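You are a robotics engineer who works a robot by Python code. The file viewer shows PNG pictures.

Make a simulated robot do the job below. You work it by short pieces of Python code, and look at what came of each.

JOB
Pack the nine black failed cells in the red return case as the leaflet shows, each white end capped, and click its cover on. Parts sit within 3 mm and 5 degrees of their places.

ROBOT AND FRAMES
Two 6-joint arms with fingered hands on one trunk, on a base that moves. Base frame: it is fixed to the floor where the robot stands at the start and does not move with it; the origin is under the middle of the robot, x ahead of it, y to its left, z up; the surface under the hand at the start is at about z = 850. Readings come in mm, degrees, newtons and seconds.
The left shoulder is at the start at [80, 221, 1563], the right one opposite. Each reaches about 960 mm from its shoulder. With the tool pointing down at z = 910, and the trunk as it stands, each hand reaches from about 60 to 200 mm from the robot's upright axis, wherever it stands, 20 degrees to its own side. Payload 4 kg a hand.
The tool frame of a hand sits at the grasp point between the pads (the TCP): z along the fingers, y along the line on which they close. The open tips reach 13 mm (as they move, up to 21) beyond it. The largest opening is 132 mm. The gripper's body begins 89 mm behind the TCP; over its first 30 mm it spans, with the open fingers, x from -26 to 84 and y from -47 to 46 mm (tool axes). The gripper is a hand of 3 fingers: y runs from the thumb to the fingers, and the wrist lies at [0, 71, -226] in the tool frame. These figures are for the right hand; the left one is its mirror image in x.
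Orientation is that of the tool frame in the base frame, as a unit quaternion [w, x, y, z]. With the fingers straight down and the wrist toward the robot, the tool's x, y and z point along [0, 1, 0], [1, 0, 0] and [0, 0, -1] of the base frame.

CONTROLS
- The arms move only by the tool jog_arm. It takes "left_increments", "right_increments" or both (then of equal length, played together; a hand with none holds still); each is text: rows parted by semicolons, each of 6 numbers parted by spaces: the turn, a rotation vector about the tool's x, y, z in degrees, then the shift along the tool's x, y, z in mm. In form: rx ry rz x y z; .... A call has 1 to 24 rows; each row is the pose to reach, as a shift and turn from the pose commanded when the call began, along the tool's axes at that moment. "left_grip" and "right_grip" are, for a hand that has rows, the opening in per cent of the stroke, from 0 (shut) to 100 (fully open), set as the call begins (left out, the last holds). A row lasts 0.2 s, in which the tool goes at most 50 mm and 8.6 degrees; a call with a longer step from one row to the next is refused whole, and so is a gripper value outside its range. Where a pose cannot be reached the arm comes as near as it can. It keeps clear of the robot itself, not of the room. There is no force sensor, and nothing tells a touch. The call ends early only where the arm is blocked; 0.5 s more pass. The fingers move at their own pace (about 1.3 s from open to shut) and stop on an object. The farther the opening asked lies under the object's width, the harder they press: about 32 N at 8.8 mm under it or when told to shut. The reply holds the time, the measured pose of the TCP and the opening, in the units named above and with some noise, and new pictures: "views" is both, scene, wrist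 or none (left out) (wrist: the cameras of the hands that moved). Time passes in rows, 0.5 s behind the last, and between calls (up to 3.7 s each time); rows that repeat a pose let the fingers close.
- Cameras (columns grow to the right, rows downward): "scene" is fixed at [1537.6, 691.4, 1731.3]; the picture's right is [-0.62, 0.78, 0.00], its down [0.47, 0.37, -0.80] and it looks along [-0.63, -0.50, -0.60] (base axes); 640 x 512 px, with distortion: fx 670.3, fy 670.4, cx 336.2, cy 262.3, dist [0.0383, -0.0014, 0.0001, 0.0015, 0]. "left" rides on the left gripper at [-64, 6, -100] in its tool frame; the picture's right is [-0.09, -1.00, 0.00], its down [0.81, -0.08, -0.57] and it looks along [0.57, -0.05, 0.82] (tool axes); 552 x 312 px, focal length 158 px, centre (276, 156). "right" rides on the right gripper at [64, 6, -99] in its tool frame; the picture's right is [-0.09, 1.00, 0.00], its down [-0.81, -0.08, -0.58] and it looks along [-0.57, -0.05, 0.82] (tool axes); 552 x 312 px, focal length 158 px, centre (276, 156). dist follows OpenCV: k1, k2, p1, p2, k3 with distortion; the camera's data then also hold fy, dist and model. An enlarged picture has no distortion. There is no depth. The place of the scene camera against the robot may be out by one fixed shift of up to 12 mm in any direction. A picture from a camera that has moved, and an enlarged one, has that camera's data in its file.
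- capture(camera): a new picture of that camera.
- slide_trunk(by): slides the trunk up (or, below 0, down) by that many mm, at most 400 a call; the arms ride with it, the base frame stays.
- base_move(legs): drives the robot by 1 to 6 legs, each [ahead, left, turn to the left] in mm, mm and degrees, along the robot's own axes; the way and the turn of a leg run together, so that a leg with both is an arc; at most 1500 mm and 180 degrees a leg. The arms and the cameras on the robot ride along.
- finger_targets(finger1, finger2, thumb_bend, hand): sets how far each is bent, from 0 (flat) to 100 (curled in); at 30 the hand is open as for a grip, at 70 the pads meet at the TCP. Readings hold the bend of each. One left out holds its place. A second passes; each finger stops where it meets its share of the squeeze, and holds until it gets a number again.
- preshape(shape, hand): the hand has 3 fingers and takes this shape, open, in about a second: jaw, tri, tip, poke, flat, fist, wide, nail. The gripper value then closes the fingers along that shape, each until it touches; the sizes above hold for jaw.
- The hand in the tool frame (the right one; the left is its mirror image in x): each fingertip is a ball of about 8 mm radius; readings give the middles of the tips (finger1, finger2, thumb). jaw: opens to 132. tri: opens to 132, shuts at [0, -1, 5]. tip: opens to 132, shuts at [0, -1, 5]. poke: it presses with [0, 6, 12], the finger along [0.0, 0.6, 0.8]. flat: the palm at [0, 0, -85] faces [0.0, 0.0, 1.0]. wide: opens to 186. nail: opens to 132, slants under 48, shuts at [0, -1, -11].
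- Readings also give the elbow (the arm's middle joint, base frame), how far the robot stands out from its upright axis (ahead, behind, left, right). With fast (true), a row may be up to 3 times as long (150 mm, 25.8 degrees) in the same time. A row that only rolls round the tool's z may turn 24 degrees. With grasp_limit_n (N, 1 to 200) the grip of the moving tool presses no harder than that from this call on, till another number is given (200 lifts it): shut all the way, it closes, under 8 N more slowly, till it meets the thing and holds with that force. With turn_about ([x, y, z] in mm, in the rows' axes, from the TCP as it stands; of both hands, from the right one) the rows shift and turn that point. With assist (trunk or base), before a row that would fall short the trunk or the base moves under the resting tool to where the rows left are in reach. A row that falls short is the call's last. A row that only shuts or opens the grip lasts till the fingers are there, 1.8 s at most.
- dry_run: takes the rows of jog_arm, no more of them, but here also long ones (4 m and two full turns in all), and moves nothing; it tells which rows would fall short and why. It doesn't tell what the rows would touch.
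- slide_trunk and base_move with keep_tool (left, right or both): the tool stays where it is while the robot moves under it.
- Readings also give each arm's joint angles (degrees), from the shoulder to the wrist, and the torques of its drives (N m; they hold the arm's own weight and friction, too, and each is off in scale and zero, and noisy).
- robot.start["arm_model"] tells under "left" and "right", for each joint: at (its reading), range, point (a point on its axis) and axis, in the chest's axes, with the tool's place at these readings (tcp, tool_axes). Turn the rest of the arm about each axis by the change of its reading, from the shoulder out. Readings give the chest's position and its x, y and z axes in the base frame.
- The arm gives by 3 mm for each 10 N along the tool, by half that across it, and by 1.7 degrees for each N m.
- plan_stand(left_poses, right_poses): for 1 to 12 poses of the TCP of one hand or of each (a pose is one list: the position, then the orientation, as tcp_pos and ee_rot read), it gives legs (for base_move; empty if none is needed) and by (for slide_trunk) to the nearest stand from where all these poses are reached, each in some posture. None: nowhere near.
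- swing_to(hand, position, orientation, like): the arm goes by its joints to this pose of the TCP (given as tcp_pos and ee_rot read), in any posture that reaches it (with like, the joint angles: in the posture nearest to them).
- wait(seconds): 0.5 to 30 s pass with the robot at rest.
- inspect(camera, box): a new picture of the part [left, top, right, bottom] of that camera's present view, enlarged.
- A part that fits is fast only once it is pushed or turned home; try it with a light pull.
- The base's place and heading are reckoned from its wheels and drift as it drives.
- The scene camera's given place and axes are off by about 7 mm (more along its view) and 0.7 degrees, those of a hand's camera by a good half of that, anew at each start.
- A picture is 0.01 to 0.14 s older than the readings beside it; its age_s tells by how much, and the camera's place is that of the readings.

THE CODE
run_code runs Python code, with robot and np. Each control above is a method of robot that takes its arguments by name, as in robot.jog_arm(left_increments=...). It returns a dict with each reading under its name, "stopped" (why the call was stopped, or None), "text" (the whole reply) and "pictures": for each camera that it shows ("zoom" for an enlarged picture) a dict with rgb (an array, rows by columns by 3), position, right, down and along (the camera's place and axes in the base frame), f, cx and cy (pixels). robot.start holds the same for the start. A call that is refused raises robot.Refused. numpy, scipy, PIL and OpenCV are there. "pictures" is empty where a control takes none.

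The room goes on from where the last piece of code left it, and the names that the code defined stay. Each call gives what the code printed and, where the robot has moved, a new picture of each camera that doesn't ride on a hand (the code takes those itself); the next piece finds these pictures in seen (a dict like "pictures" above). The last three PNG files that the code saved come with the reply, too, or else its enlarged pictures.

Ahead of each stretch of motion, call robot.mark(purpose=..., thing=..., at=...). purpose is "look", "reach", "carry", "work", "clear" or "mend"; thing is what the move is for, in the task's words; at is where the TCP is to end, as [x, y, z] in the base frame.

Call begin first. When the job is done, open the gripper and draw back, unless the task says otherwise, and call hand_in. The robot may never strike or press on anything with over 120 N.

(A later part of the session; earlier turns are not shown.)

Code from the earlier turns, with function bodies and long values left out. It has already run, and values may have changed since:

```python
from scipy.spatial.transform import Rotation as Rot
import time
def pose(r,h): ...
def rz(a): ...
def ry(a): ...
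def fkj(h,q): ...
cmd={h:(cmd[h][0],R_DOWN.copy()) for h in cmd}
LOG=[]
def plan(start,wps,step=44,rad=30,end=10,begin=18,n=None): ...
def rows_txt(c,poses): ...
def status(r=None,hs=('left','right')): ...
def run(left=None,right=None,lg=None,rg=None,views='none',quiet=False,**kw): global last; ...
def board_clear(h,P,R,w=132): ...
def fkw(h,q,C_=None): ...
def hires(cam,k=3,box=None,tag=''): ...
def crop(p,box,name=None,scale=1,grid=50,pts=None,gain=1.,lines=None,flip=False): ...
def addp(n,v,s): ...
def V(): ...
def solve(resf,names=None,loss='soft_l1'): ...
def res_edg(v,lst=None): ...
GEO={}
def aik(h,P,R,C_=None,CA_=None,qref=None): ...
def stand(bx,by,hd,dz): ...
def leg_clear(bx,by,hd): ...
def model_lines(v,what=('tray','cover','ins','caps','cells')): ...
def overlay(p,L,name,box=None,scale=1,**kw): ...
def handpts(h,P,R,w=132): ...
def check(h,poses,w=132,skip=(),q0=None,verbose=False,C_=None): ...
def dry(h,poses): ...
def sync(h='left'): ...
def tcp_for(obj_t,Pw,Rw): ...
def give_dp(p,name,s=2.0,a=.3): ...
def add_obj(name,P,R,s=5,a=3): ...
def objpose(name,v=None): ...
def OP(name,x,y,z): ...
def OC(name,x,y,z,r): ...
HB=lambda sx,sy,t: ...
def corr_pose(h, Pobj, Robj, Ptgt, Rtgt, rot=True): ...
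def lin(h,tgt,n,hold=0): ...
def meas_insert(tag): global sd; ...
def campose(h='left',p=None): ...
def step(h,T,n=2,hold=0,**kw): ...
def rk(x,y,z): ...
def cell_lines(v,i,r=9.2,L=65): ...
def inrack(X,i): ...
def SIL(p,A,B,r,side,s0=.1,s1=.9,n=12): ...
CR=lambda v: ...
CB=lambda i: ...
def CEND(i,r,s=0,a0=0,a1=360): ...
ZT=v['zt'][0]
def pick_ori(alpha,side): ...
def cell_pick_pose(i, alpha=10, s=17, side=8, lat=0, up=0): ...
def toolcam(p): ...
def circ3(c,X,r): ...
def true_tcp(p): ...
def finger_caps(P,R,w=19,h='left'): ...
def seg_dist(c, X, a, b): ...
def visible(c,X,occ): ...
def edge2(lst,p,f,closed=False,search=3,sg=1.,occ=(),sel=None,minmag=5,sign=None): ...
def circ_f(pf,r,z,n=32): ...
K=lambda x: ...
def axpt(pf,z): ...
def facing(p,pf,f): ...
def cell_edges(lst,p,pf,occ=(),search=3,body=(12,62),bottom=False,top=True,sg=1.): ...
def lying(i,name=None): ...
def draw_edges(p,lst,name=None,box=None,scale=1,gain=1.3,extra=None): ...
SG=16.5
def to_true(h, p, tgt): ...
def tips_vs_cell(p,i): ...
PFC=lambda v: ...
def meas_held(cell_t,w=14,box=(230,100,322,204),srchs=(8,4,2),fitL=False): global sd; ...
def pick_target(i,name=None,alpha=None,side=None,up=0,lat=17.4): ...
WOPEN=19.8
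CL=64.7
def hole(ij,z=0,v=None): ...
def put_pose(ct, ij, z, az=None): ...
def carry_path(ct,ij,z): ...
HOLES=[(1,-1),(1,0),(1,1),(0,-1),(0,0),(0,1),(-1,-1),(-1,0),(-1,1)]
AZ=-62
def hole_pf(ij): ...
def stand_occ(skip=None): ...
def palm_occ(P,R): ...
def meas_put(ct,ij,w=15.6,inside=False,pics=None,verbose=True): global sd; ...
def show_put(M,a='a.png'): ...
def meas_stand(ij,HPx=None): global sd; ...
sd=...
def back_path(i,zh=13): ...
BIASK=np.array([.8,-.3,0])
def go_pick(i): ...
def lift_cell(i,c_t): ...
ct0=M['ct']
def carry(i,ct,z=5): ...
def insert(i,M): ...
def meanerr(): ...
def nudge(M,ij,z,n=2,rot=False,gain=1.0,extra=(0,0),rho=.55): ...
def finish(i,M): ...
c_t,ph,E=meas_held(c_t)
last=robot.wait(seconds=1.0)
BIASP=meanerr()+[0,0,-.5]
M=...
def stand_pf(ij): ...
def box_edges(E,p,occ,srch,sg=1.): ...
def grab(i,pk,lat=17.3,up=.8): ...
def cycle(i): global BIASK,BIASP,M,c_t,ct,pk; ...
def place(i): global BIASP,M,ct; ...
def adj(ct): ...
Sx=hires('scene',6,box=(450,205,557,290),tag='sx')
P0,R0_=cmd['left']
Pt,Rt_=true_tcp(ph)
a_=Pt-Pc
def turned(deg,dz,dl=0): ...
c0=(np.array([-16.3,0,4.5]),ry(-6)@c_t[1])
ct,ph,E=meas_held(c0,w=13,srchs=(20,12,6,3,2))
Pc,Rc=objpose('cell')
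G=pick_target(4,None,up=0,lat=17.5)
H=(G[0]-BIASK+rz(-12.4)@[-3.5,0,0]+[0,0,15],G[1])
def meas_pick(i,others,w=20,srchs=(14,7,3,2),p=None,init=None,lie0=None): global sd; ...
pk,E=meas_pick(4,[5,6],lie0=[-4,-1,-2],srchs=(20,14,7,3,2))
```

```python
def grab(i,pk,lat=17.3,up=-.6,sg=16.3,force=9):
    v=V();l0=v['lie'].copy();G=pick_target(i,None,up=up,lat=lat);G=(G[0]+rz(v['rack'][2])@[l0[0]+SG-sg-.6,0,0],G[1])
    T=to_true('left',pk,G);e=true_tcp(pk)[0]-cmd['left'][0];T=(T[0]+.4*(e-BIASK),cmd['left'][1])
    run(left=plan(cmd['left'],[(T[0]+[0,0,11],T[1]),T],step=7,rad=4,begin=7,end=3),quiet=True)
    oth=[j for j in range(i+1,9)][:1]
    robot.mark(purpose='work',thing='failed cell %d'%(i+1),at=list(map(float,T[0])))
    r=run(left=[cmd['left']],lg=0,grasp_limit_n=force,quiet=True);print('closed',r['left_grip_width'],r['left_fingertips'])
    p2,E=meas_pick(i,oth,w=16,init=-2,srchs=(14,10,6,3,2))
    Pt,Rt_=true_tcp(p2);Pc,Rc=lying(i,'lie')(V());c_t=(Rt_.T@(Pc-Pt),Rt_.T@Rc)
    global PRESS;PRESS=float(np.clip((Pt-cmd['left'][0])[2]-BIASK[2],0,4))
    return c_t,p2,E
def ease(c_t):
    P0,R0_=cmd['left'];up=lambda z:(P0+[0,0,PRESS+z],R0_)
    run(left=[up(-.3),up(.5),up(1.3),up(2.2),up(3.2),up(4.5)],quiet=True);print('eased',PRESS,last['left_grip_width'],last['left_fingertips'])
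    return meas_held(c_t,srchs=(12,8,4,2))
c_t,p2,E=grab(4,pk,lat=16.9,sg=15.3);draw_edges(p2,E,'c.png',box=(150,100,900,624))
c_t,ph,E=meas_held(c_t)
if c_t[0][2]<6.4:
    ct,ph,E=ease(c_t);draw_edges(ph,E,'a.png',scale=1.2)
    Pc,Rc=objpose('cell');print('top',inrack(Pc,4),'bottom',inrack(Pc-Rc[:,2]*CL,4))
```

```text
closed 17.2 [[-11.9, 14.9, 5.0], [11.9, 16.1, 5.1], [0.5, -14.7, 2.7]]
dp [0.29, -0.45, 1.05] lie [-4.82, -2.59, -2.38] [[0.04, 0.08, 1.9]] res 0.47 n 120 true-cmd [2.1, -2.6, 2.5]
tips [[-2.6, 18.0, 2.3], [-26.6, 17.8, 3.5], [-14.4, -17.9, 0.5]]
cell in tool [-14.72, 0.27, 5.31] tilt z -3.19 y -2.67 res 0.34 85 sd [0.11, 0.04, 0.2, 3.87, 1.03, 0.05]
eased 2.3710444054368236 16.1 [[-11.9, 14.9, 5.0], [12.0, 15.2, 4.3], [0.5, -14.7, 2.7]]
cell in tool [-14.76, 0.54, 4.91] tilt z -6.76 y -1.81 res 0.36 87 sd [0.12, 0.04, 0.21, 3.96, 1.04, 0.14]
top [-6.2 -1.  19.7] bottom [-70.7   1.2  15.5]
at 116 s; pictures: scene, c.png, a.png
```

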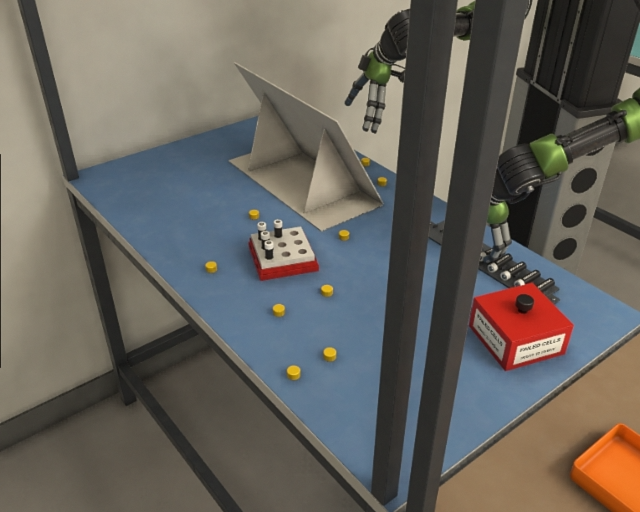

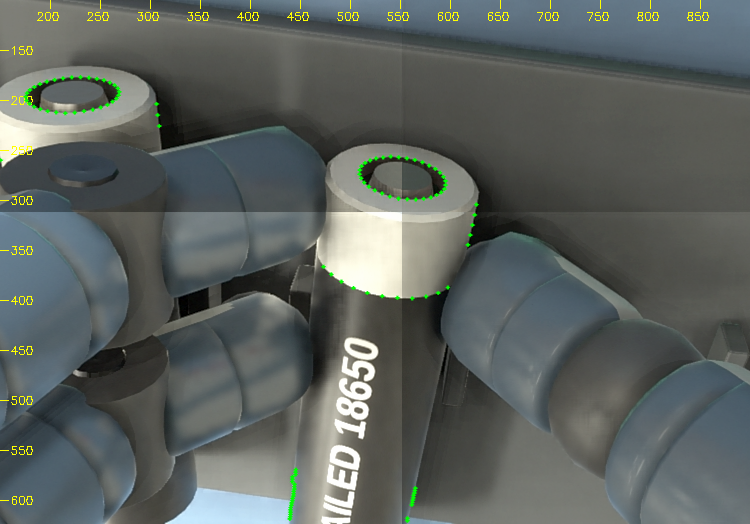

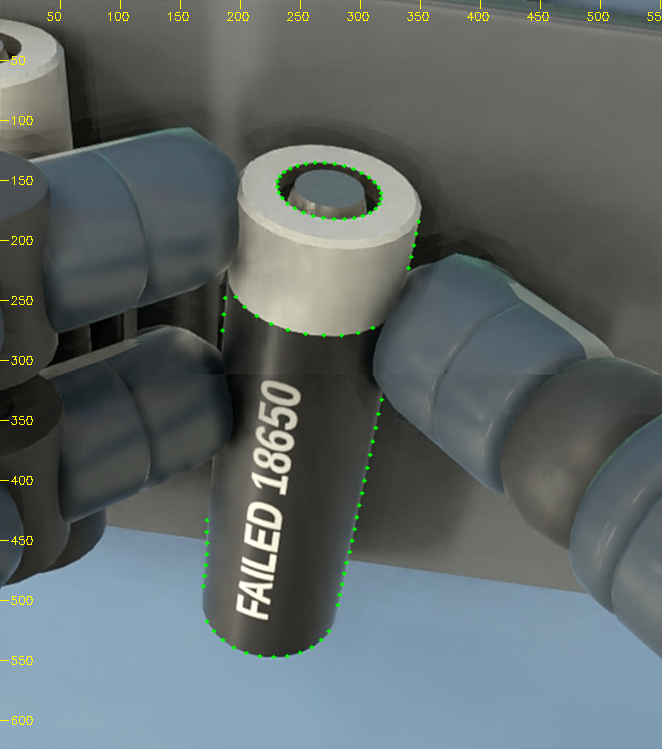

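```python
def lift2(i,c_t,dz=9):
    robot.mark(purpose='carry',thing='failed cell %d'%(i+1),at=list(map(float,put_pose(ct0,HOLES[i],-24)[0])))
    P0,R0_=cmd['left']
    run(left=[(P0+[0,0,z*dz/9],R0_) for z in (2,5,9)],quiet=True);print('lifted',last['left_grip_width'],last['left_fingertips'])
    return meas_held(c_t,srchs=(12,8,4,2))
ct,ph,E=lift2(4,ct);draw_edges(ph,E,'a.png',scale=1.2)
Pc,Rc=objpose('cell');print('top',inrack(Pc,4),'bottom',inrack(Pc-Rc[:,2]*CL,4))
```

```text
lifted 15.6 [[-11.9, 14.9, 5.0], [12.0, 15.2, 4.3], [0.5, -14.7, 2.7]]
cell in tool [-14.62, 0.44, 5.46] tilt z -5.93 y -1.94 res 0.36 86 sd [0.12, 0.04, 0.21, 3.88, 1.0, 0.24]
top [-6.5 -0.1 28. ] bottom [-71.    2.2  24.7]
at 117 s; pictures: scene, a.png
```

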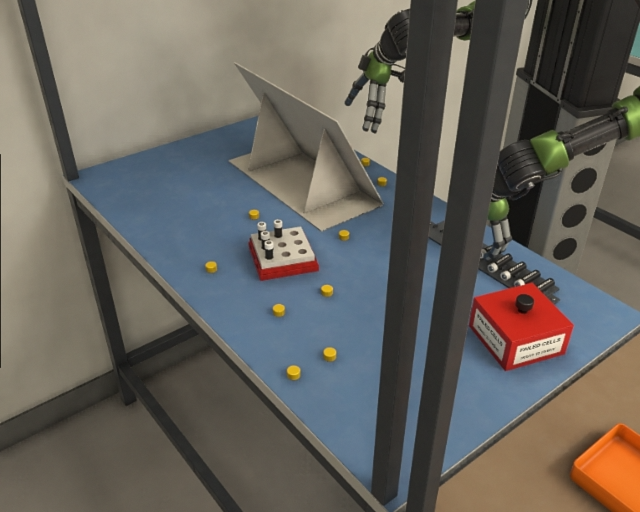

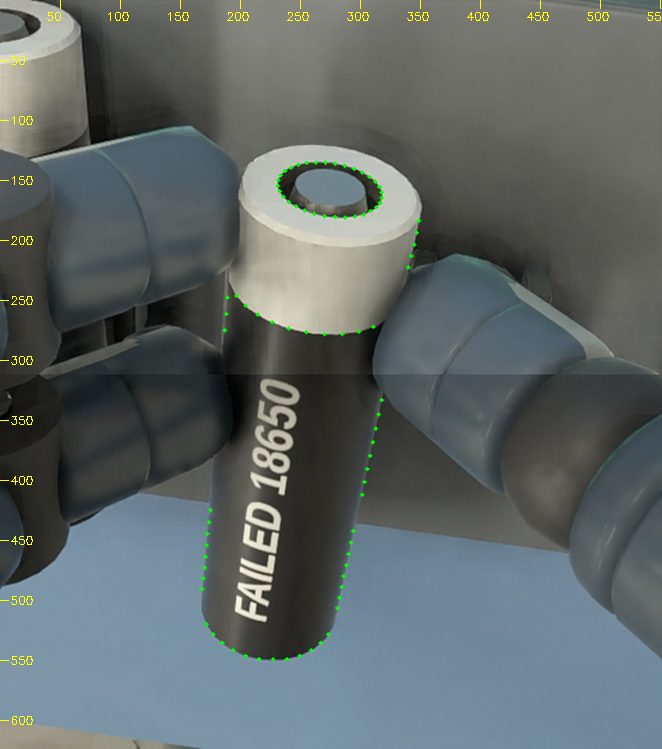

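```python
def carry_path(ct,ij,z):
    P0,R0_=cmd['left'];H=put_pose(ct,ij,z);H=(H[0]-BIASP,H[1])
    w=Rot.from_matrix(R0_.T@H[1]).as_rotvec();Rm=lambda s:R0_@Rot.from_rotvec(w*s).as_matrix()
    A=np.r_[P0[:2]+[8,-2],ZT+84];B=H[0]+[-6,14,52]
    M=(A+B)/2+[5,5,30]
    pth=plan(cmd['left'],[(A,Rm(.04)),(M,Rm(.55)),(B,Rm(.99)),(H[0]+[0,0,6],H[1])],rad=36,begin=9,end=7)
    return pth+[(H[0]+[0,0,2.5],H[1]),H]
place(4)
```

```text
rows 18 margins [16, 13, 14, 15, 16, 18, 21, 24, 28, 33, 39, 45, 52, 50, 48, 47, 46, 45] maxdq 12
clear {'table': (37, 0), 'rack': (13, 0), 'tray': (32, 17)}
every row is in reach
None 15.5
bottom vs hole (f,l,z) [2.17, -1.91, 3.07] tilt [-1.83, -0.46] | in tool [-14.29, -0.31, 5.56] -7.10 -2.28 | res 0.49 n 414 box [680.4, -122.28, -34.63] true-cmd [-0.2, 0.1, -1.5]
bottom vs hole (f,l,z) [-0.32, 0.39, 1.8] tilt [-0.62, -0.21] | in tool [-14.4, -0.27, 5.36] -7.14 -2.22 | res 0.47 n 410 box [680.32, -122.29, -34.72] true-cmd [0.3, 1.0, -0.7]
   asked [-2.06, 1.29, -2.25] got [-2.49, 2.3, -1.28] None w 15.5
bottom vs hole (f,l,z) [-0.4, -0.59, -2.74] tilt [0.14, 0.21] | in tool [-14.41, 0.22, 5.63] -6.38 -1.82 | res 0.48 n 344 box [680.3, -122.3, -34.69] true-cmd [-0.0, 0.6, -0.2]
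   asked [0.37, -0.61, -4.97] got [-0.09, -0.98, -4.53] None w 15.4
bottom vs hole (f,l,z) [-0.51, 0.5, -22.85] tilt [0.7, 0.16] | in tool [-14.52, 0.25, 5.45] -5.70 -1.95 | res 0.42 n 360 box [680.43, -122.29, -34.58] true-cmd [1.1, 0.7, 0.8]
top vs hole [-0.38, 0.28, 36.75] tilt [0.37, -0.2] box [680.53, -122.19, -34.62] res 0.54
at 126 s; pictures: scene, b.png, a.png
```

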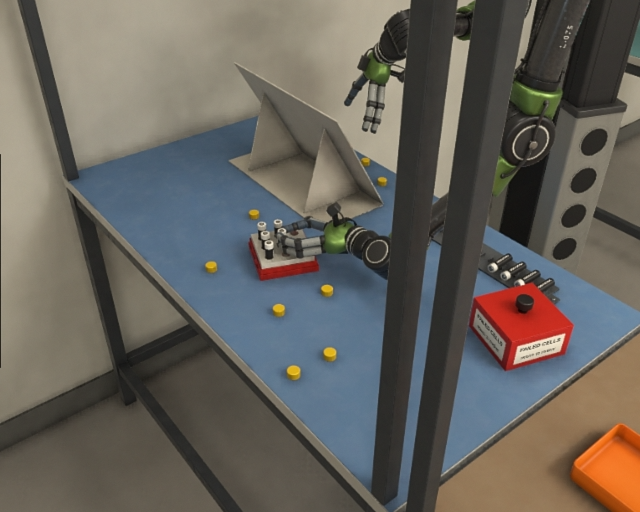

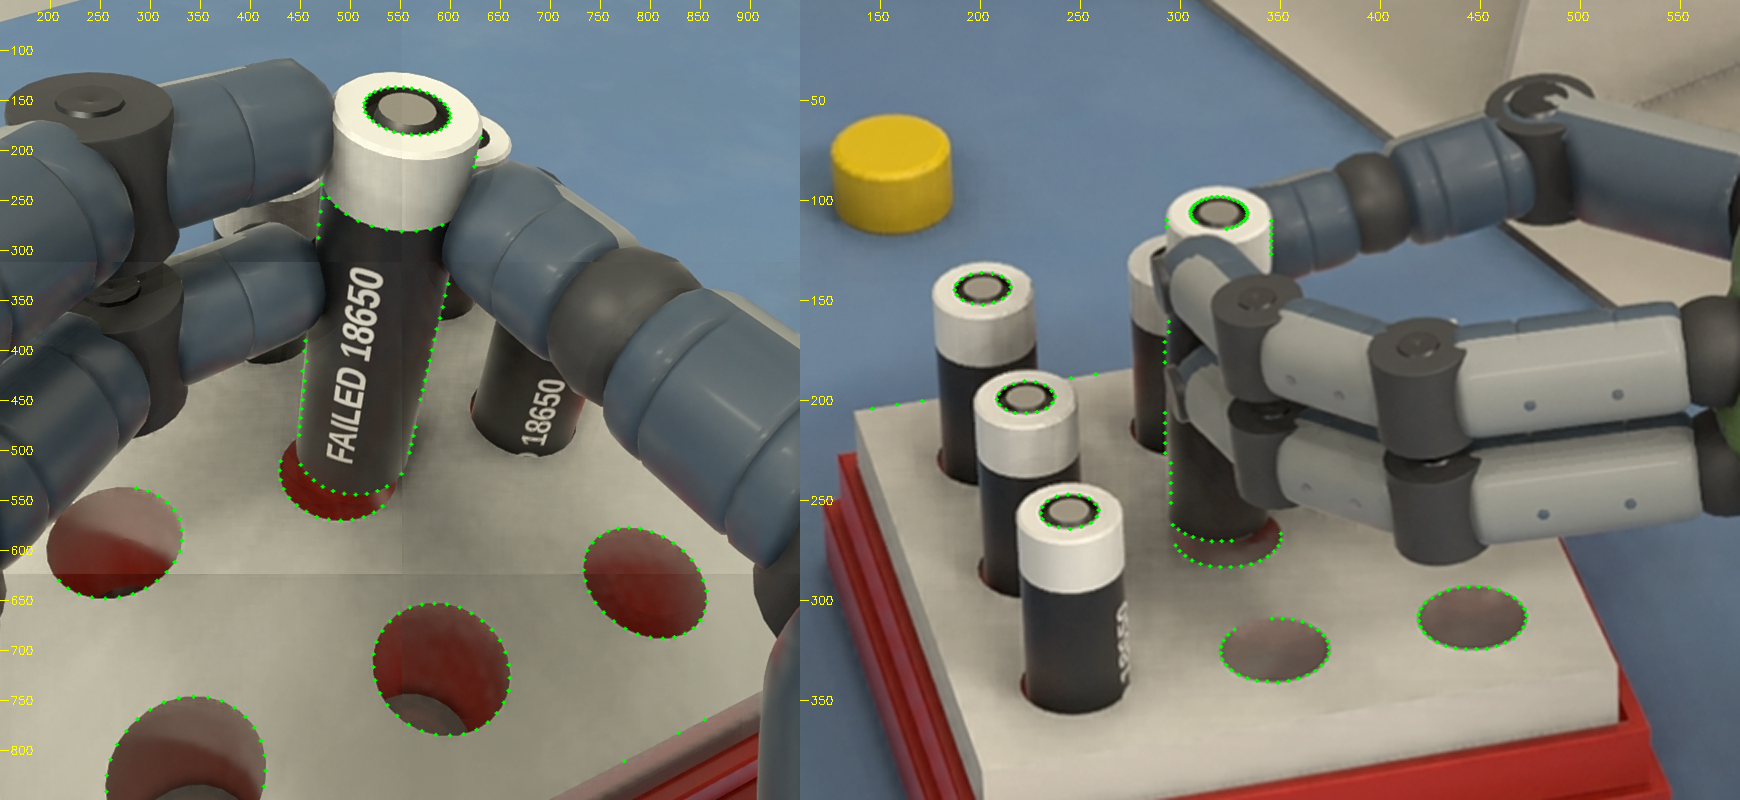

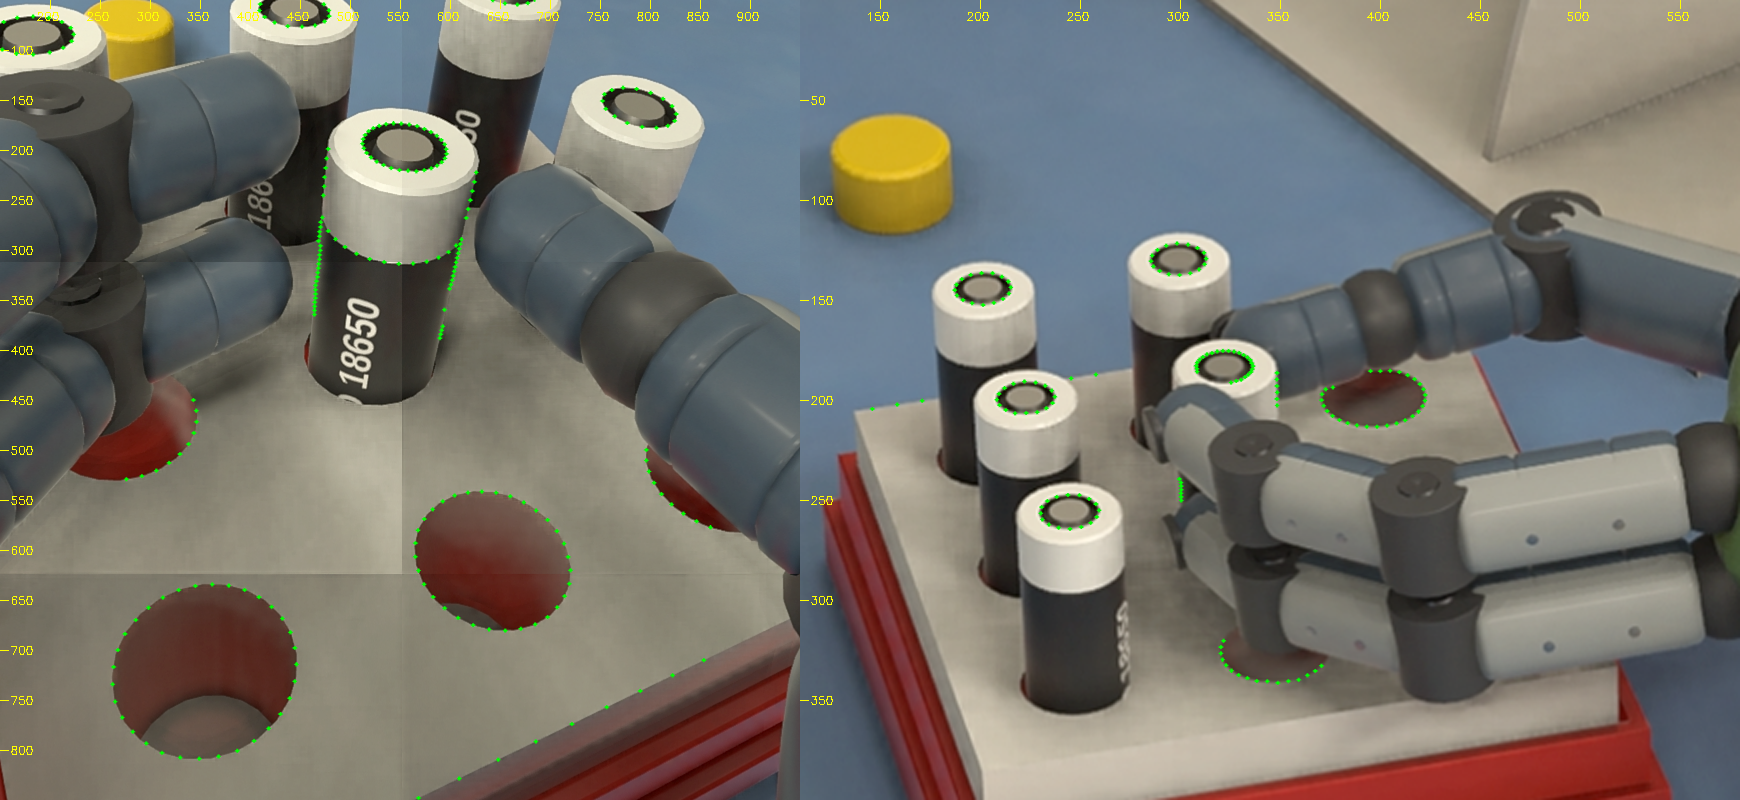

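```python
def adj(ct): return ct[0]+[.4,0,.4],ry(.4)@ct[1]
def ease_lift(i,c_t):
    robot.mark(purpose='carry',thing='failed cell %d'%(i+1),at=list(map(float,put_pose(ct0,HOLES[i],-24)[0])))
    P0,R0_=cmd['left'];up=lambda z:(P0+[0,0,PRESS+z],R0_)
    run(left=[up(z) for z in (-.3,.5,1.3,2.2,3.2,4.6,6.8,10,14)],quiet=True);print('lifted',round(PRESS,1),last['left_grip_width'],last['left_fingertips'])
    return meas_held(c_t,srchs=(14,8,4,2))
def cycle(i):
    global pk,ct,M,BIASP,BIASK,c_t
    o=go_pick(i)
    if o is None: return
    pk,E=o;BIASK=.6*BIASK+.4*(true_tcp(pk)[0]-cmd['left'][0])
    if np.std(res_edg(V(),E))>.8 or np.abs(V()['lie']).max()>4: print('ODD');draw_edges(pk,E,'a.png');return
    c_t,p2,E=grab(i,pk);draw_edges(p2,E,'c.png',box=(150,100,900,624))
    c_t,ph,E=meas_held(c_t)
    if c_t[0][2]>6.3: print('HIGH');return
    ct,ph,E=ease_lift(i,c_t)
    if last['left_grip_width']<11 or np.std(res_edg(V(),E))>.7 or len(res_edg(V(),E))<50 or ct[0][2]-28*ct[1][2,2]>9.0: print('GRIP?');draw_edges(ph,E,'a.png');return
    place(i)
cycle(5)
```

```text
rows 19 margins [40, 45, 48, 48, 42, 36, 32, 27, 24, 21, 19, 17, 16, 15, 15, 16, 17, 17, 17] maxdq 15
clear {'table': (22, 18), 'tray': (11, 0)}
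left hand would fall short: row 8, 9, 10, 11, 12, 13, 14, 15, 16, 17, 18, 19 (row 8: the arm would meet the robot's body; short by 15.0 mm and 3.0 degrees; no clear posture reaches the last pose from here; it does with the base 100.0 mm ahead and 0.0 to the left; it does with the tool turned by [-15.0, 3.0, 1.0] degrees about the base axes; with assist the robot looks for a place from which the rows are in reach)
at 126 s; pictures: scene
```

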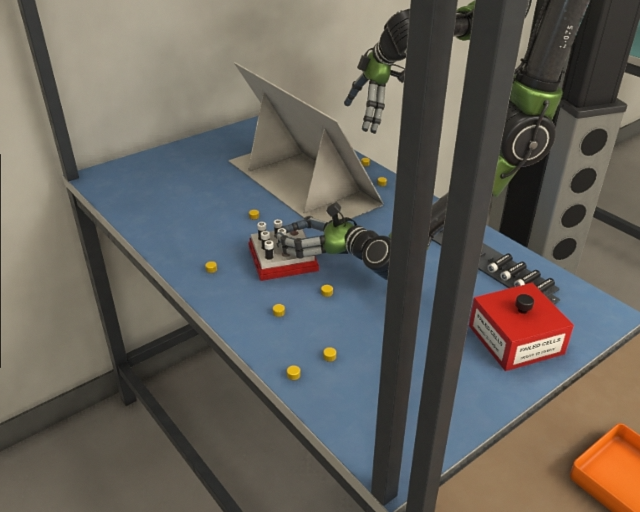

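```python
import re
def dryq(h,qs,n=5):
    q0=np.array(last[h+'_joint angles']);P0,R0_=fkw(h,q0);off=cmd[h][0]-P0
    Q=[]
    for q in qs:
        Q+=list(np.linspace(q0,q,n+1)[1:]);q0=np.array(q,float)
    ps=[fkw(h,q) for q in Q]
    try: t=robot.dry_run(**{h+'_increments':rows_txt(cmd[h],[(P+off,R) for P,R in ps])})['text'].split('\n')[0]
    except robot.Refused as e: return str(e),Q
    return t,Q
for j2,j4 in [(-50,114),(-40,110),(-30,104),(-20,96),(-10,88)]:
    q0=np.array(last['left_joint angles']);P0,R0_=fkw('left',q0);off=cmd['left'][0]-P0
    Q=list(np.linspace(q0,[-20,j2,0,j4,35,-65,60],5)[1:])+[np.array([j1,j2,0,j4,35,-65,60.]) for j1 in range(-15,81,5)]
    t=robot.dry_run(left_increments=rows_txt(cmd['left'],[(P+off,R) for P,R in [fkw('left',q) for q in Q]]))['text'].split('\n')[0]
    m=re.search(r'row ([\d, ]+) \(',t);bad=[int(x) for x in m.group(1).split(',')] if m else []
    print(j2,[Q[b-1][0] for b in bad],t[t.find('('):][:70], 'elbow at first',fkj('left',Q[bad[0]-1])[3][2] if bad else '')
```

```text
-50 [np.float64(20.0), np.float64(25.0), np.float64(30.0), np.float64(35.0), np.float64(40.0), np.float64(45.0), np.float64(50.0), np.float64(55.0), np.float64(60.0), np.float64(65.0), np.float64(70.0), np.float64(75.0), np.float64(80.0)] (row 12: the arm would meet the robot's body; short by 5.0 mm and 4.0  elbow at first [-172.   130.3 -270.6]
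-40 [np.float64(20.0), np.float64(25.0), np.float64(30.0), np.float64(35.0), np.float64(40.0), np.float64(45.0), np.float64(50.0), np.float64(55.0), np.float64(60.0), np.float64(65.0), np.float64(70.0), np.float64(75.0), np.float64(80.0)] (row 12: the arm would meet the robot's body; short by 16.0 mm and 6.0 elbow at first [-124.   147.8 -311.9]
-30 [np.float64(20.0), np.float64(25.0), np.float64(30.0), np.float64(35.0), np.float64(40.0), np.float64(45.0), np.float64(50.0), np.float64(55.0), np.float64(60.0), np.float64(65.0), np.float64(70.0), np.float64(75.0), np.float64(80.0)] (row 12: the arm would meet the robot's body; short by 8.0 mm and 2.0  elbow at first [ -70.   167.4 -343.8]
-20 [] h elbow at first 
-10 [] h elbow at first
at 126 s; pictures: scene
```

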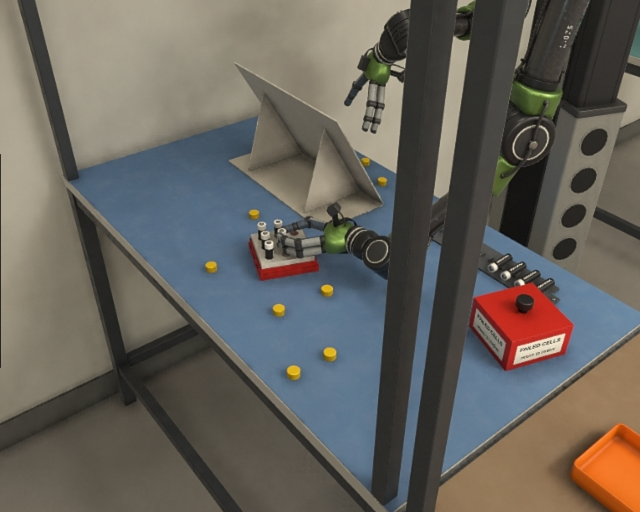

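```python
def selfm(q): return max(14-q[0],q[1]+20)
BX,BY,BH=last['robot x, y, heading'];Pr,Rr=pose(last,'right')
def ride(bx,by,hd,dz):
    R=rz(hd-BH);return R@(Pr-[BX,BY,0])+[bx,by,dz],R@Rr
def fm(P,R,Cs,CAs,h='left'):
    q,m=aik(h,P,R,Cs,CAs)
    return m if q is None else min(m,selfm(q)+3)
picks=[pick_target(i) for i in (5,6,7,8)]
out=[];t0=time.time()
for bx in range(0,261,20):
  for by in range(60,301,20):
    for hd in (0,-6,-12,-18,-24,-30,-36):
      if leg_clear(bx,by,hd)<35: continue
      for dz in (20,-20,-60,-100,-140):
        Cs,CAs=stand(bx,by,hd,dz)
        a_=min(fm(*picks[k],Cs,CAs) for k in (3,0))
        if a_<2: continue
        b_=max(min(fm(*put_pose(ct0,ij,z,az),Cs,CAs) for ij,z in [((0,1),-24),((-1,-1),-24)]) for az in (-62,-52))
        if b_<8: continue
        out.append((a_,b_,bx,by,hd,dz,leg_clear(bx,by,hd),board_clear('right',*ride(bx,by,hd,dz))))
print(time.time()-t0,len(out))
out.sort(key=lambda o:-min(o[0],o[1]*.5,o[7]/6))
print(np.array(out[:25]))
```

```text
9.743997812271118 105
[[   6.8   22.1    0.   300.   -36.  -140.    75.3  232.5]
 [   6.5   16.3   20.   300.   -30.  -140.    44.5  193. ]
 [   6.1   15.7   20.   260.   -24.  -140.    58.4  158.6]
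 [   6.1   24.9   20.   280.   -30.  -140.    61.9  184.5]
 [   5.7   18.8   40.   240.   -18.  -140.    46.6  121.6]
 [   6.3   11.1    0.   280.   -30.  -140.    71.9  202.6]
 [   5.5   27.1   40.   260.   -24.  -140.    50.3  141.8]
 [   5.3   28.9   60.   240.   -18.  -140.    40.5  107.5]
 [   5.1   14.2   40.   220.   -24.  -100.    86.8  144.8]
 [   5.    19.6   80.   180.   -12.  -100.    71.4   70. ]
 [   5.    22.1   40.   200.   -24.  -100.   105.1  140.7]
 [   5.    21.3   60.   220.   -12.  -140.    36.5   75.9]
 [   4.9   17.3   60.   200.   -18.  -100.    78.5  106.5]
 [   5.5    9.2   20.   240.   -30.  -100.    96.5  186.9]
 [   7.1   13.3  100.   180.    -6.  -100.    40.1   27.3]
 [   4.5   30.8   20.   260.   -30.  -140.    79.2  177.9]
 [   4.5   24.    60.   180.   -18.  -100.    97.5  101.5]
 [   4.5   28.6    0.   280.   -36.  -140.    91.5  226.8]
 [   4.4   18.3  100.   120.   -12.   -60.   126.    59. ]
 [   4.8    8.8   80.   200.   -12.  -100.    51.9   74.2]
 [   4.4    9.    40.   180.   -18.  -100.   103.7  118.3]
 [   4.3   32.5   40.   240.   -24.  -140.    68.5  133.2]
 [   4.1   15.8    0.   240.   -36.  -100.   123.9  228.7]
 [   4.1   16.4   80.   140.   -18.   -60.   129.4   95.6]
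 [   4.    21.5    0.   260.   -30.  -140.    89.2  196.6]]
at 126 s; pictures: none, as the robot has not moved
```

```python
def vpath(i,az):
    global AZ
    a0=AZ;AZ=az;c0=cmd['left'];G=pick_target(i)
    cmd['left']=(G[0]+[0,0,14],G[1]);p=carry_path(ct0,HOLES[i],4)
    cmd['left']=put_pose(ct0,HOLES[i-1],-24);o,b=back_path(i)
    r=[G]+p[::2]+[put_pose(ct0,HOLES[i],-24)]+b[1::2];cmd['left']=c0;AZ=a0
    return r
PT_={az:sum([vpath(i,az) for i in (5,6,8)],[]) for az in (-62,-54)}
res2=[];t0=time.time()
for o in sorted(out,key=lambda o:-min(o[0],o[1]*.5)):
    if o[7]<50: continue
    Cs,CAs=stand(*o[2:6])
    for az in PT_:
        res2.append((min(fm(P,R,Cs,CAs) for P,R in PT_[az]),az)+o)
    if time.time()-t0>45: break
res2.sort(key=lambda r:-r[0]);print(np.array(res2[:20]))
```

```text
[[   4.3  -54.     6.5   16.3   20.   300.   -30.  -140.    44.5  193. ]
 [   2.8  -54.     2.9   32.9   40.   280.   -30.  -140.    51.9  166.9]
 [   2.7  -62.     2.9   32.9   40.   280.   -30.  -140.    51.9  166.9]
 [   2.6  -54.     3.7   30.9   20.   300.   -36.  -140.    63.6  214. ]
 [   2.5  -62.     3.7   30.9   20.   300.   -36.  -140.    63.6  214. ]
 [   2.4  -54.     5.1   14.2   40.   220.   -24.  -100.    86.8  144.8]
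 [   2.3  -62.     2.3   34.5   60.   260.   -24.  -140.    42.1  125.8]
 [   2.3  -54.     2.3   34.5   60.   260.   -24.  -140.    42.1  125.8]
 [   2.3  -54.     2.3   15.9   40.   260.   -30.  -100.    69.2  174.5]
 [   2.1  -54.     2.8   23.5  100.   200.   -12.  -100.    47.7   57.4]
 [   2.   -54.     6.1   24.9   20.   280.   -30.  -140.    61.9  184.5]
 [   1.9  -54.     4.9   17.3   60.   200.   -18.  -100.    78.5  106.5]
 [   1.9  -54.     6.8   22.1    0.   300.   -36.  -140.    75.3  232.5]
 [   1.8  -54.     5.5   27.1   40.   260.   -24.  -140.    50.3  141.8]
 [   1.5  -54.     2.1   20.9   20.   260.   -36.  -100.    95.9  215.2]
 [   1.3  -54.     5.3   28.9   60.   240.   -18.  -140.    40.5  107.5]
 [   1.2  -54.     6.1   15.7   20.   260.   -24.  -140.    58.4  158.6]
 [   1.2  -54.     5.    19.6   80.   180.   -12.  -100.    71.4   70. ]
 [   0.8  -54.     5.7   18.8   40.   240.   -18.  -140.    46.6  121.6]
 [   0.7  -54.     2.4   23.7   40.   240.   -30.  -100.    86.5  169.7]]
at 126 s; pictures: none, as the robot has not moved
```

```python
for stn in [(60,200,-18,-100),(70,190,-15,-100),(80,180,-12,-100),(50,210,-20,-105)]:
    Cs,CAs=stand(*stn);print(stn,'sh',Cs+CAs@GEO['left']['S'],'leg',round(leg_clear(*stn[:3])),'right',ride(*stn)[0],round(board_clear('right',*ride(*stn))))
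    for i in (5,6,7,8):
        G=pick_target(i)
        print(i,aik('left',*G,Cs,CAs)[0],aik('left',G[0]+[0,0,25],G[1],Cs,CAs)[0],[aik('left',*put_pose(ct0,HOLES[i],-24,az),Cs,CAs)[0] for az in (-56,)])
```

```text
(60, 200, -18, -100) sh [ 202.1  385.3 1463.5] leg 79 right [ 249.8 -113.4  941.8] 106
5 [ -0.8 -19.8   0.  116.2  35.2 -94.1 101.1] [ -0.8 -19.6   0.  120.3  35.4 -97.5 103.5] [None]
6 [  7.3 -20.    0.  116.4  35.4 -98.7  94.4] [   7.3  -19.8    0.   120.5   35.8 -102.1   96.9] [array([-20.6,  21. ,   0. ,  41.4, 102.7, -59.6, -24.7])]
7 [  15.4  -19.4    0.   116.    35.  -103.4   87.8] [  15.4  -19.3    0.   120.    35.7 -106.9   90.3] [array([-16.1,  20.7,   0. ,  41.8, 100.1, -63.5, -23.6])]
8 [  23.1  -18.1    0.   115.    34.2 -108.1   81.4] [  23.1  -17.9    0.   119.    35.1 -111.5   84. ] [array([-11.6,  21.1,   0. ,  41.1,  97.8, -67.5, -23.3])]
(70, 190, -15, -100) sh [ 202.2  382.4 1463.5] leg 75 right [ 276.  -113.   941.8] 89
5 [ -3.2 -19.9   0.  116.4  35.2 -94.4 100.5] [ -3.2 -19.8   0.  120.4  35.5 -97.8 103. ] [None]
6 [  4.9 -20.1   0.  116.5  35.4 -99.   93.9] [   4.9  -19.9    0.   120.5   35.8 -102.5   96.3] [array([-23.4,  20.5,   0. ,  42.1, 102.4, -59.8, -24.4])]
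7 [  13.   -19.5    0.   116.    35.  -103.8   87.3] [  13.   -19.3    0.   120.1   35.7 -107.2   89.8] [array([-18.8,  20.3,   0. ,  42.5,  99.8, -63.7, -23.3])]
8 [  20.7  -18.1    0.   115.    34.1 -108.4   80.9] [  20.7  -17.9    0.   119.    35.  -111.9   83.5] [array([-14.3,  20.8,   0. ,  41.7,  97.6, -67.7, -23. ])]
(80, 180, -12, -100) sh [ 202.   379.1 1463.5] leg 71 right [ 301.5 -111.8  941.8] 70
5 [ -5.5 -20.    0.  116.4  35.3 -94.8  99.9] [ -5.5 -19.9   0.  120.5  35.6 -98.2 102.4] [array([-17.4,  34.2,   0. ,  17.9, -78.3,  69.4, 146. ])]
6 [  2.7 -20.1   0.  116.5  35.4 -99.5  93.2] [   2.7  -20.     0.   120.6   35.9 -102.9   95.7] [array([-26. ,  20. ,   0. ,  42.9, 102.1, -60. , -24. ])]
7 [  10.7  -19.4    0.   116.    34.9 -104.2   86.6] [  10.7  -19.3    0.   120.    35.6 -107.7   89.2] [array([-21.5,  19.9,   0. ,  43.1,  99.5, -64. , -23. ])]
8 [  18.4  -18.     0.   114.9   34.  -108.8   80.3] [  18.4  -17.8    0.   118.9   34.9 -112.3   82.9] [array([-16.9,  20.4,   0. ,  42.3,  97.3, -68. , -22.7])]
(50, 210, -20, -105) sh [ 198.5  390.2 1458.5] leg 79 right [ 228.8 -109.8  936.8] 120
5 [  0.4 -19.    0.  116.5  35.2 -94.5 102.3] [  0.4 -18.7   0.  120.5  35.5 -97.9 104.7] [None]
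6 [  8.4 -19.3   0.  116.7  35.5 -99.   95.7] [   8.4  -19.     0.   120.7   35.9 -102.4   98.2] [array([-18.8,  21.6,   0. ,  41.3, 102.5, -59.3, -24.1])]
7 [  16.3  -18.8    0.   116.4   35.2 -103.7   89.2] [  16.3  -18.6    0.   120.3   35.9 -107.1   91.8] [array([-14.4,  21.3,   0. ,  41.8,  99.9, -63.1, -23. ])]
8 [  24.   -17.6    0.   115.4   34.5 -108.2   83. ] [  24.   -17.3    0.   119.4   35.4 -111.7   85.5] [array([ -9.9,  21.7,   0. ,  41.2,  97.7, -67.1, -22.6])]
at 126 s; pictures: none, as the robot has not moved
```

```python
STN=(80,180,-12,-112);Cs,CAs=stand(*STN)
G=pick_target(5);Hn=(G[0]+[0,0,52],G[1])
Rb=rz(STN[2]-BH)
Hnow=(Rb.T@(Hn[0]-[STN[0],STN[1],STN[3]])+[BX,BY,0],Rb.T@Hn[1]);print(Hnow[0],aik('left',*Hnow))
P0,R0_=cmd['left'];f=rz(AZ)@[1,0,0];w=Rot.from_matrix(R0_.T@Hnow[1]).as_rotvec();Rm=lambda s:R0_@Rot.from_rotvec(w*s).as_matrix()
o1=plan(cmd['left'],[(P0-f*22+[0,0,14],R0_)],step=18,begin=9,end=18)
o2=plan(o1[-1],[(P0-f*48+[0,0,48],Rm(.04)),Hnow],rad=36,begin=24,end=12)
check('left',o1+o2,w=22);ok=dry('left',o1+o2)
th=np.radians(STN[2]-BH);Vm=lambda t:np.array([[np.sin(t),-(1-np.cos(t))],[1-np.cos(t),np.sin(t)]])/t
d=rz(BH).T@[STN[0]-BX,STN[1]-BY,0];leg=np.linalg.solve(Vm(th),d[:2]);print(leg,np.degrees(th))
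for s in np.linspace(.2,1,5):
    xy=np.array([BX,BY])+(rz(BH)@np.r_[Vm(th*s)@leg*s,0])[:2];hd=BH+np.degrees(th*s)
    print(xy,round(hd),'leg',round(leg_clear(*xy,hd)),'board',round(board_clear('right',*ride(*xy,hd,0))),round(board_clear('right',*ride(*xy,hd,-112))),'left',rz(hd-BH)@(Hnow[0]-[BX,BY,0])+[*xy,0])
X,r_=handpts('right',*ride(*STN));print('right lowest',(X[:,2]-r_).min())
```

```text
[ 560.    97.8 1033.2] (array([  -5.3,  -18.1,    0. ,  125.9,   36.4, -104.1,  106.5]), np.float64(10.895330900850254))
rows 15 margins [40, 45, 48, 50, 46, 43, 39, 34, 29, 26, 23, 22, 18, 14, 11] maxdq 16
clear {'table': (36, 0), 'tray': (11, 0)}
every row is in reach
[-135.8  -29.4] 21.9
[189.5 163.6] -30 leg 78 board 74 20 left [ 537.1  133.6 1033.2]
[162.7 170.8] -25 leg 83 board 83 29 left [ 511.5  167.4 1033.2]
[135.4 176. ] -21 leg 83 board 94 39 left [ 483.5  199.3 1033.2]
[107.8 179. ] -16 leg 79 board 106 52 left [ 453.1  228.8 1033.2]
[ 80. 180.] -12 leg 71 board 119 64 left [ 420.5  256.  1033.2]
right lowest 911.4063468265866
at 126 s; pictures: scene
```

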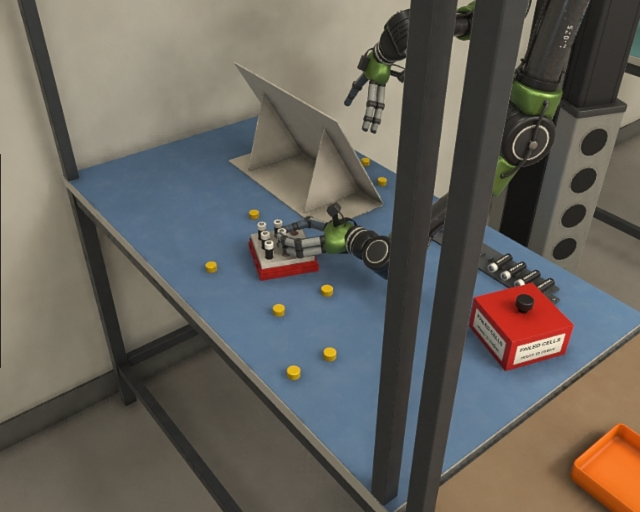

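```python
run(left=o1,quiet=True)
robot.mark(purpose='reach',thing='failed cell 6',at=list(map(float,G[0])))
run(left=o2,lg=WOPEN/1.32)
b0=last['robot x, y, heading']
r=robot.base_move(legs=[[float(leg[0]),float(leg[1]),float(np.degrees(th))]]);last=r;LOG.append(r);print(r['stopped'],r['robot x, y, heading'],r['left_tcp_pos'],r['right_tcp_pos'])
def rebase(b0,b1,dz=0):
    R=rz(b1[2]-b0[2])
    for h in cmd: cmd[h]=(R@(cmd[h][0]-[b0[0],b0[1],0])+[b1[0],b1[1],dz],R@cmd[h][1])
rebase(b0,r['robot x, y, heading'])
if r['stopped'] is None and np.linalg.norm(np.array(r['left_tcp_pos'][:2])-Hn[0][:2])<15:
    r=robot.slide_trunk(by=-112);last=r;LOG.append(r)
    for h in cmd: cmd[h]=(cmd[h][0]-[0,0,112],cmd[h][1])
    status()
    HX=hires('left',3,tag='st2')
    overlay(HX,sum([cell_lines(V(),i,9.05,64) for i in range(5,9)],[])+model_lines(V(),('cover','caps')),'a.png',grid=100)
```

```text
t 130.7 stopped None chest [214.2, 154.6, 1562.2] base [215.7, 154.3, -33.9]
left [ 558.9   98.1 1032.2] err [-1.1  0.3 -1. ] [0.2 0.  0.1] w 20.2 q [-5.8, -18.9, 0.0, 126.7, 36.2, -103.8, 106.9]
None [81.1, 179.0, -11.8] [419.2, 255.5, 1033.1] [300.0, -111.5, 1042.0]
t 134.8 stopped None chest [79.2, 179.0, 1449.4] base [81.2, 179.1, -11.8]
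left [419.9 256.9 920.8] err [-1.4  0.7 -0.4] [0.2 0.  0.1] w 20.2 q [-5.8, -18.9, 0.0, 126.7, 36.1, -103.8, 106.9]
right [ 300.9 -111.7  930.9] err [-2.   0.2  1. ] [-0.1  0.   0. ] w 132.0 q [-24.4, -40.7, 0.0, 137.2, -44.9, -95.1, -64.9]
at 135 s; pictures: scene, a.png
```

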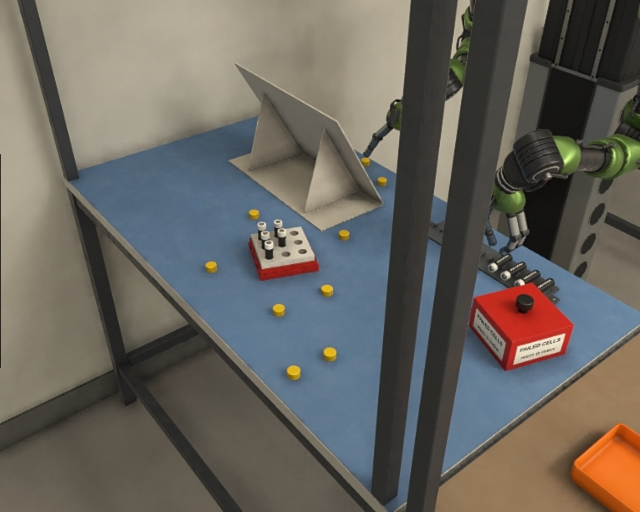

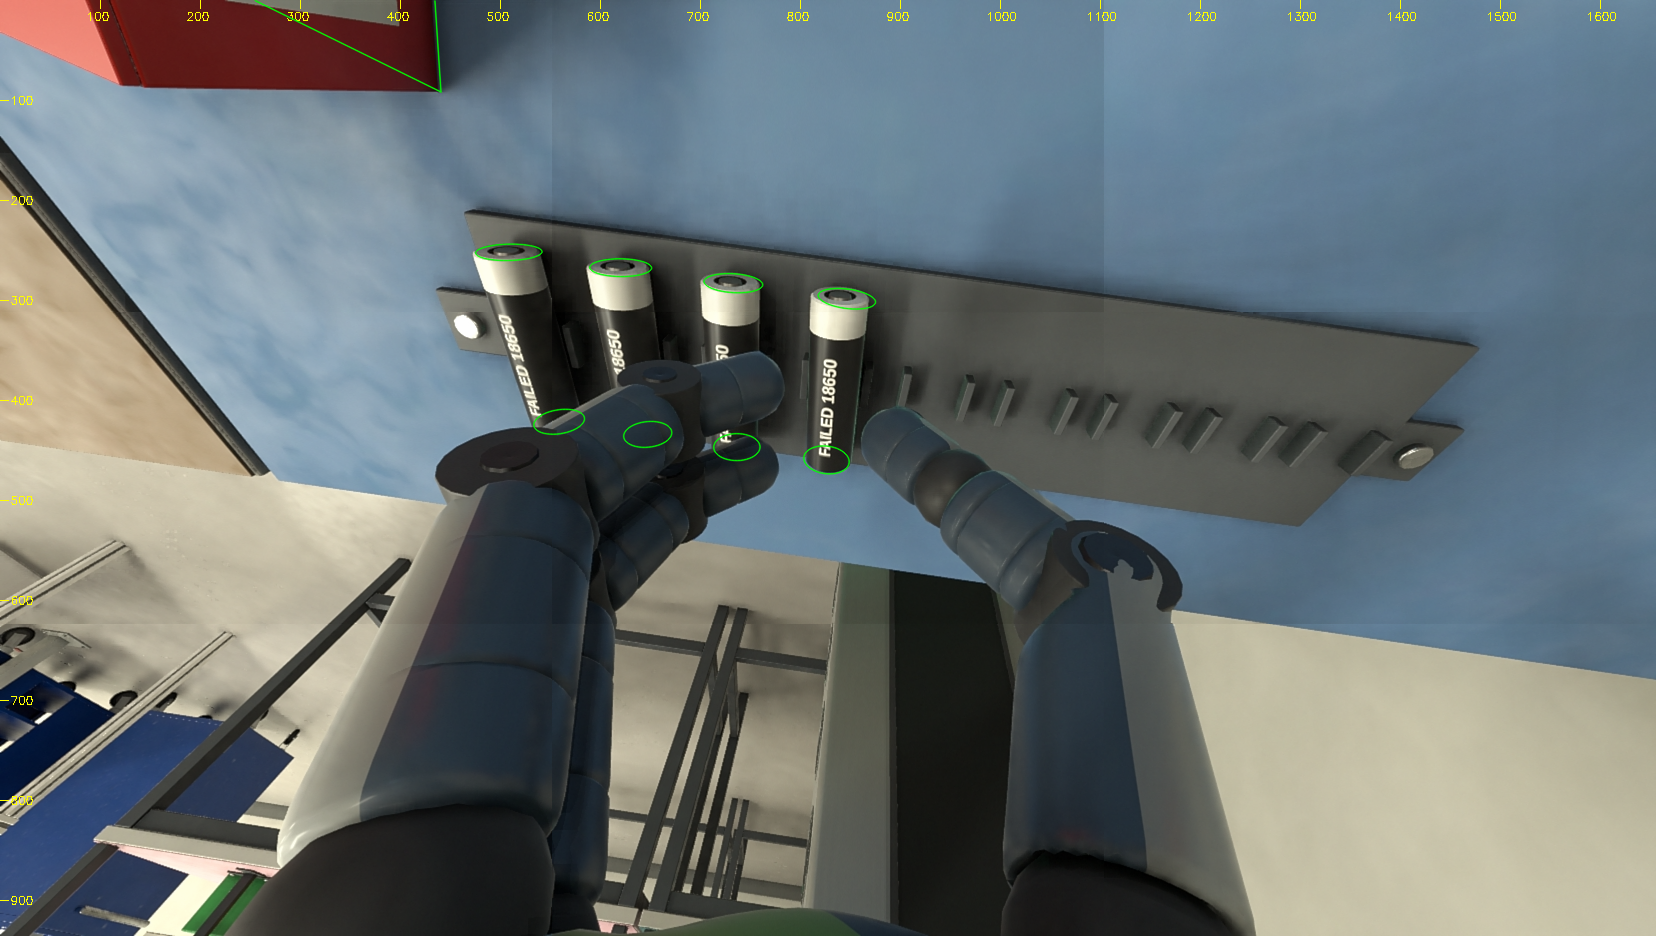

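```python
pk,E=meas_pick(5,[6,7],lie0=[0,1.5,3],srchs=(14,7,3,2))
BIASK=true_tcp(pk)[0]-cmd['left'][0]
G=pick_target(5,None,up=0,lat=17.5);H=(G[0]-BIASK+[0,0,17],G[1])
run(left=plan(cmd['left'],[H],step=16,begin=10,end=4),quiet=True)
pk,E=meas_pick(5,[6,7],lie0=V()['lie'].copy());draw_edges(pk,E,'b.png',scale=1.2)
BIASK=.5*BIASK+.5*(true_tcp(pk)[0]-cmd['left'][0])
c_t,p2,E=grab(5,pk);draw_edges(p2,E,'c.png',box=(150,100,900,624))
c_t,ph,E=meas_held(c_t)
if c_t[0][2]<6.3:
    ct,ph,E=ease_lift(5,c_t);draw_edges(ph,E,'a.png',scale=1.2)
```

```text
dp [-0.36, -0.91, 0.27] lie [0.29, 1.22, 2.97] [[0.04, 0.07, 0.14]] res 0.34 n 219 true-cmd [-1.4, 0.0, -0.4]
tips [[-5.6, 16.4, 52.5], [-29.6, 16.1, 53.9], [-17.3, -19.6, 50.7]]
dp [0.11, 0.09, 1.06] lie [0.18, 1.06, 2.84] [[-0.02, 0.02, -0.07]] res 0.38 n 181 true-cmd [-1.7, 1.2, -0.4]
tips [[-5.3, 17.7, 18.0], [-29.3, 17.4, 19.3], [-17.1, -18.3, 16.2]]
closed 15.0 [[-12.4, 15.5, 5.4], [11.9, 15.8, 5.2], [0.7, -16.0, 3.8]]
dp [-0.36, 1.56, 0.16] lie [0.02, 0.81, -2.6] [[0.16, -0.21, -0.2]] res 0.51 n 95 true-cmd [-0.9, 2.3, 2.2]
tips [[-4.5, 18.1, 3.0], [-28.4, 17.9, 4.3], [-16.2, -17.8, 1.2]]
cell in tool [-16.69, 0.1, 5.62] tilt z -3.45 y -3.04 res 0.41 81 sd [0.12, 0.04, 0.22, 3.84, 1.01, 0.06]
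lifted 2.7 14.9 [[-12.4, 14.1, 5.1], [12.3, 16.0, 5.4], [-0.5, -15.1, 3.4]]
cell in tool [-16.58, -0.0, 5.39] tilt z -5.67 y -2.53 res 0.62 90 sd [0.11, 0.04, 0.21, 3.9, 1.06, 0.09]
at 140 s; pictures: scene, b.png, c.png, a.png
```

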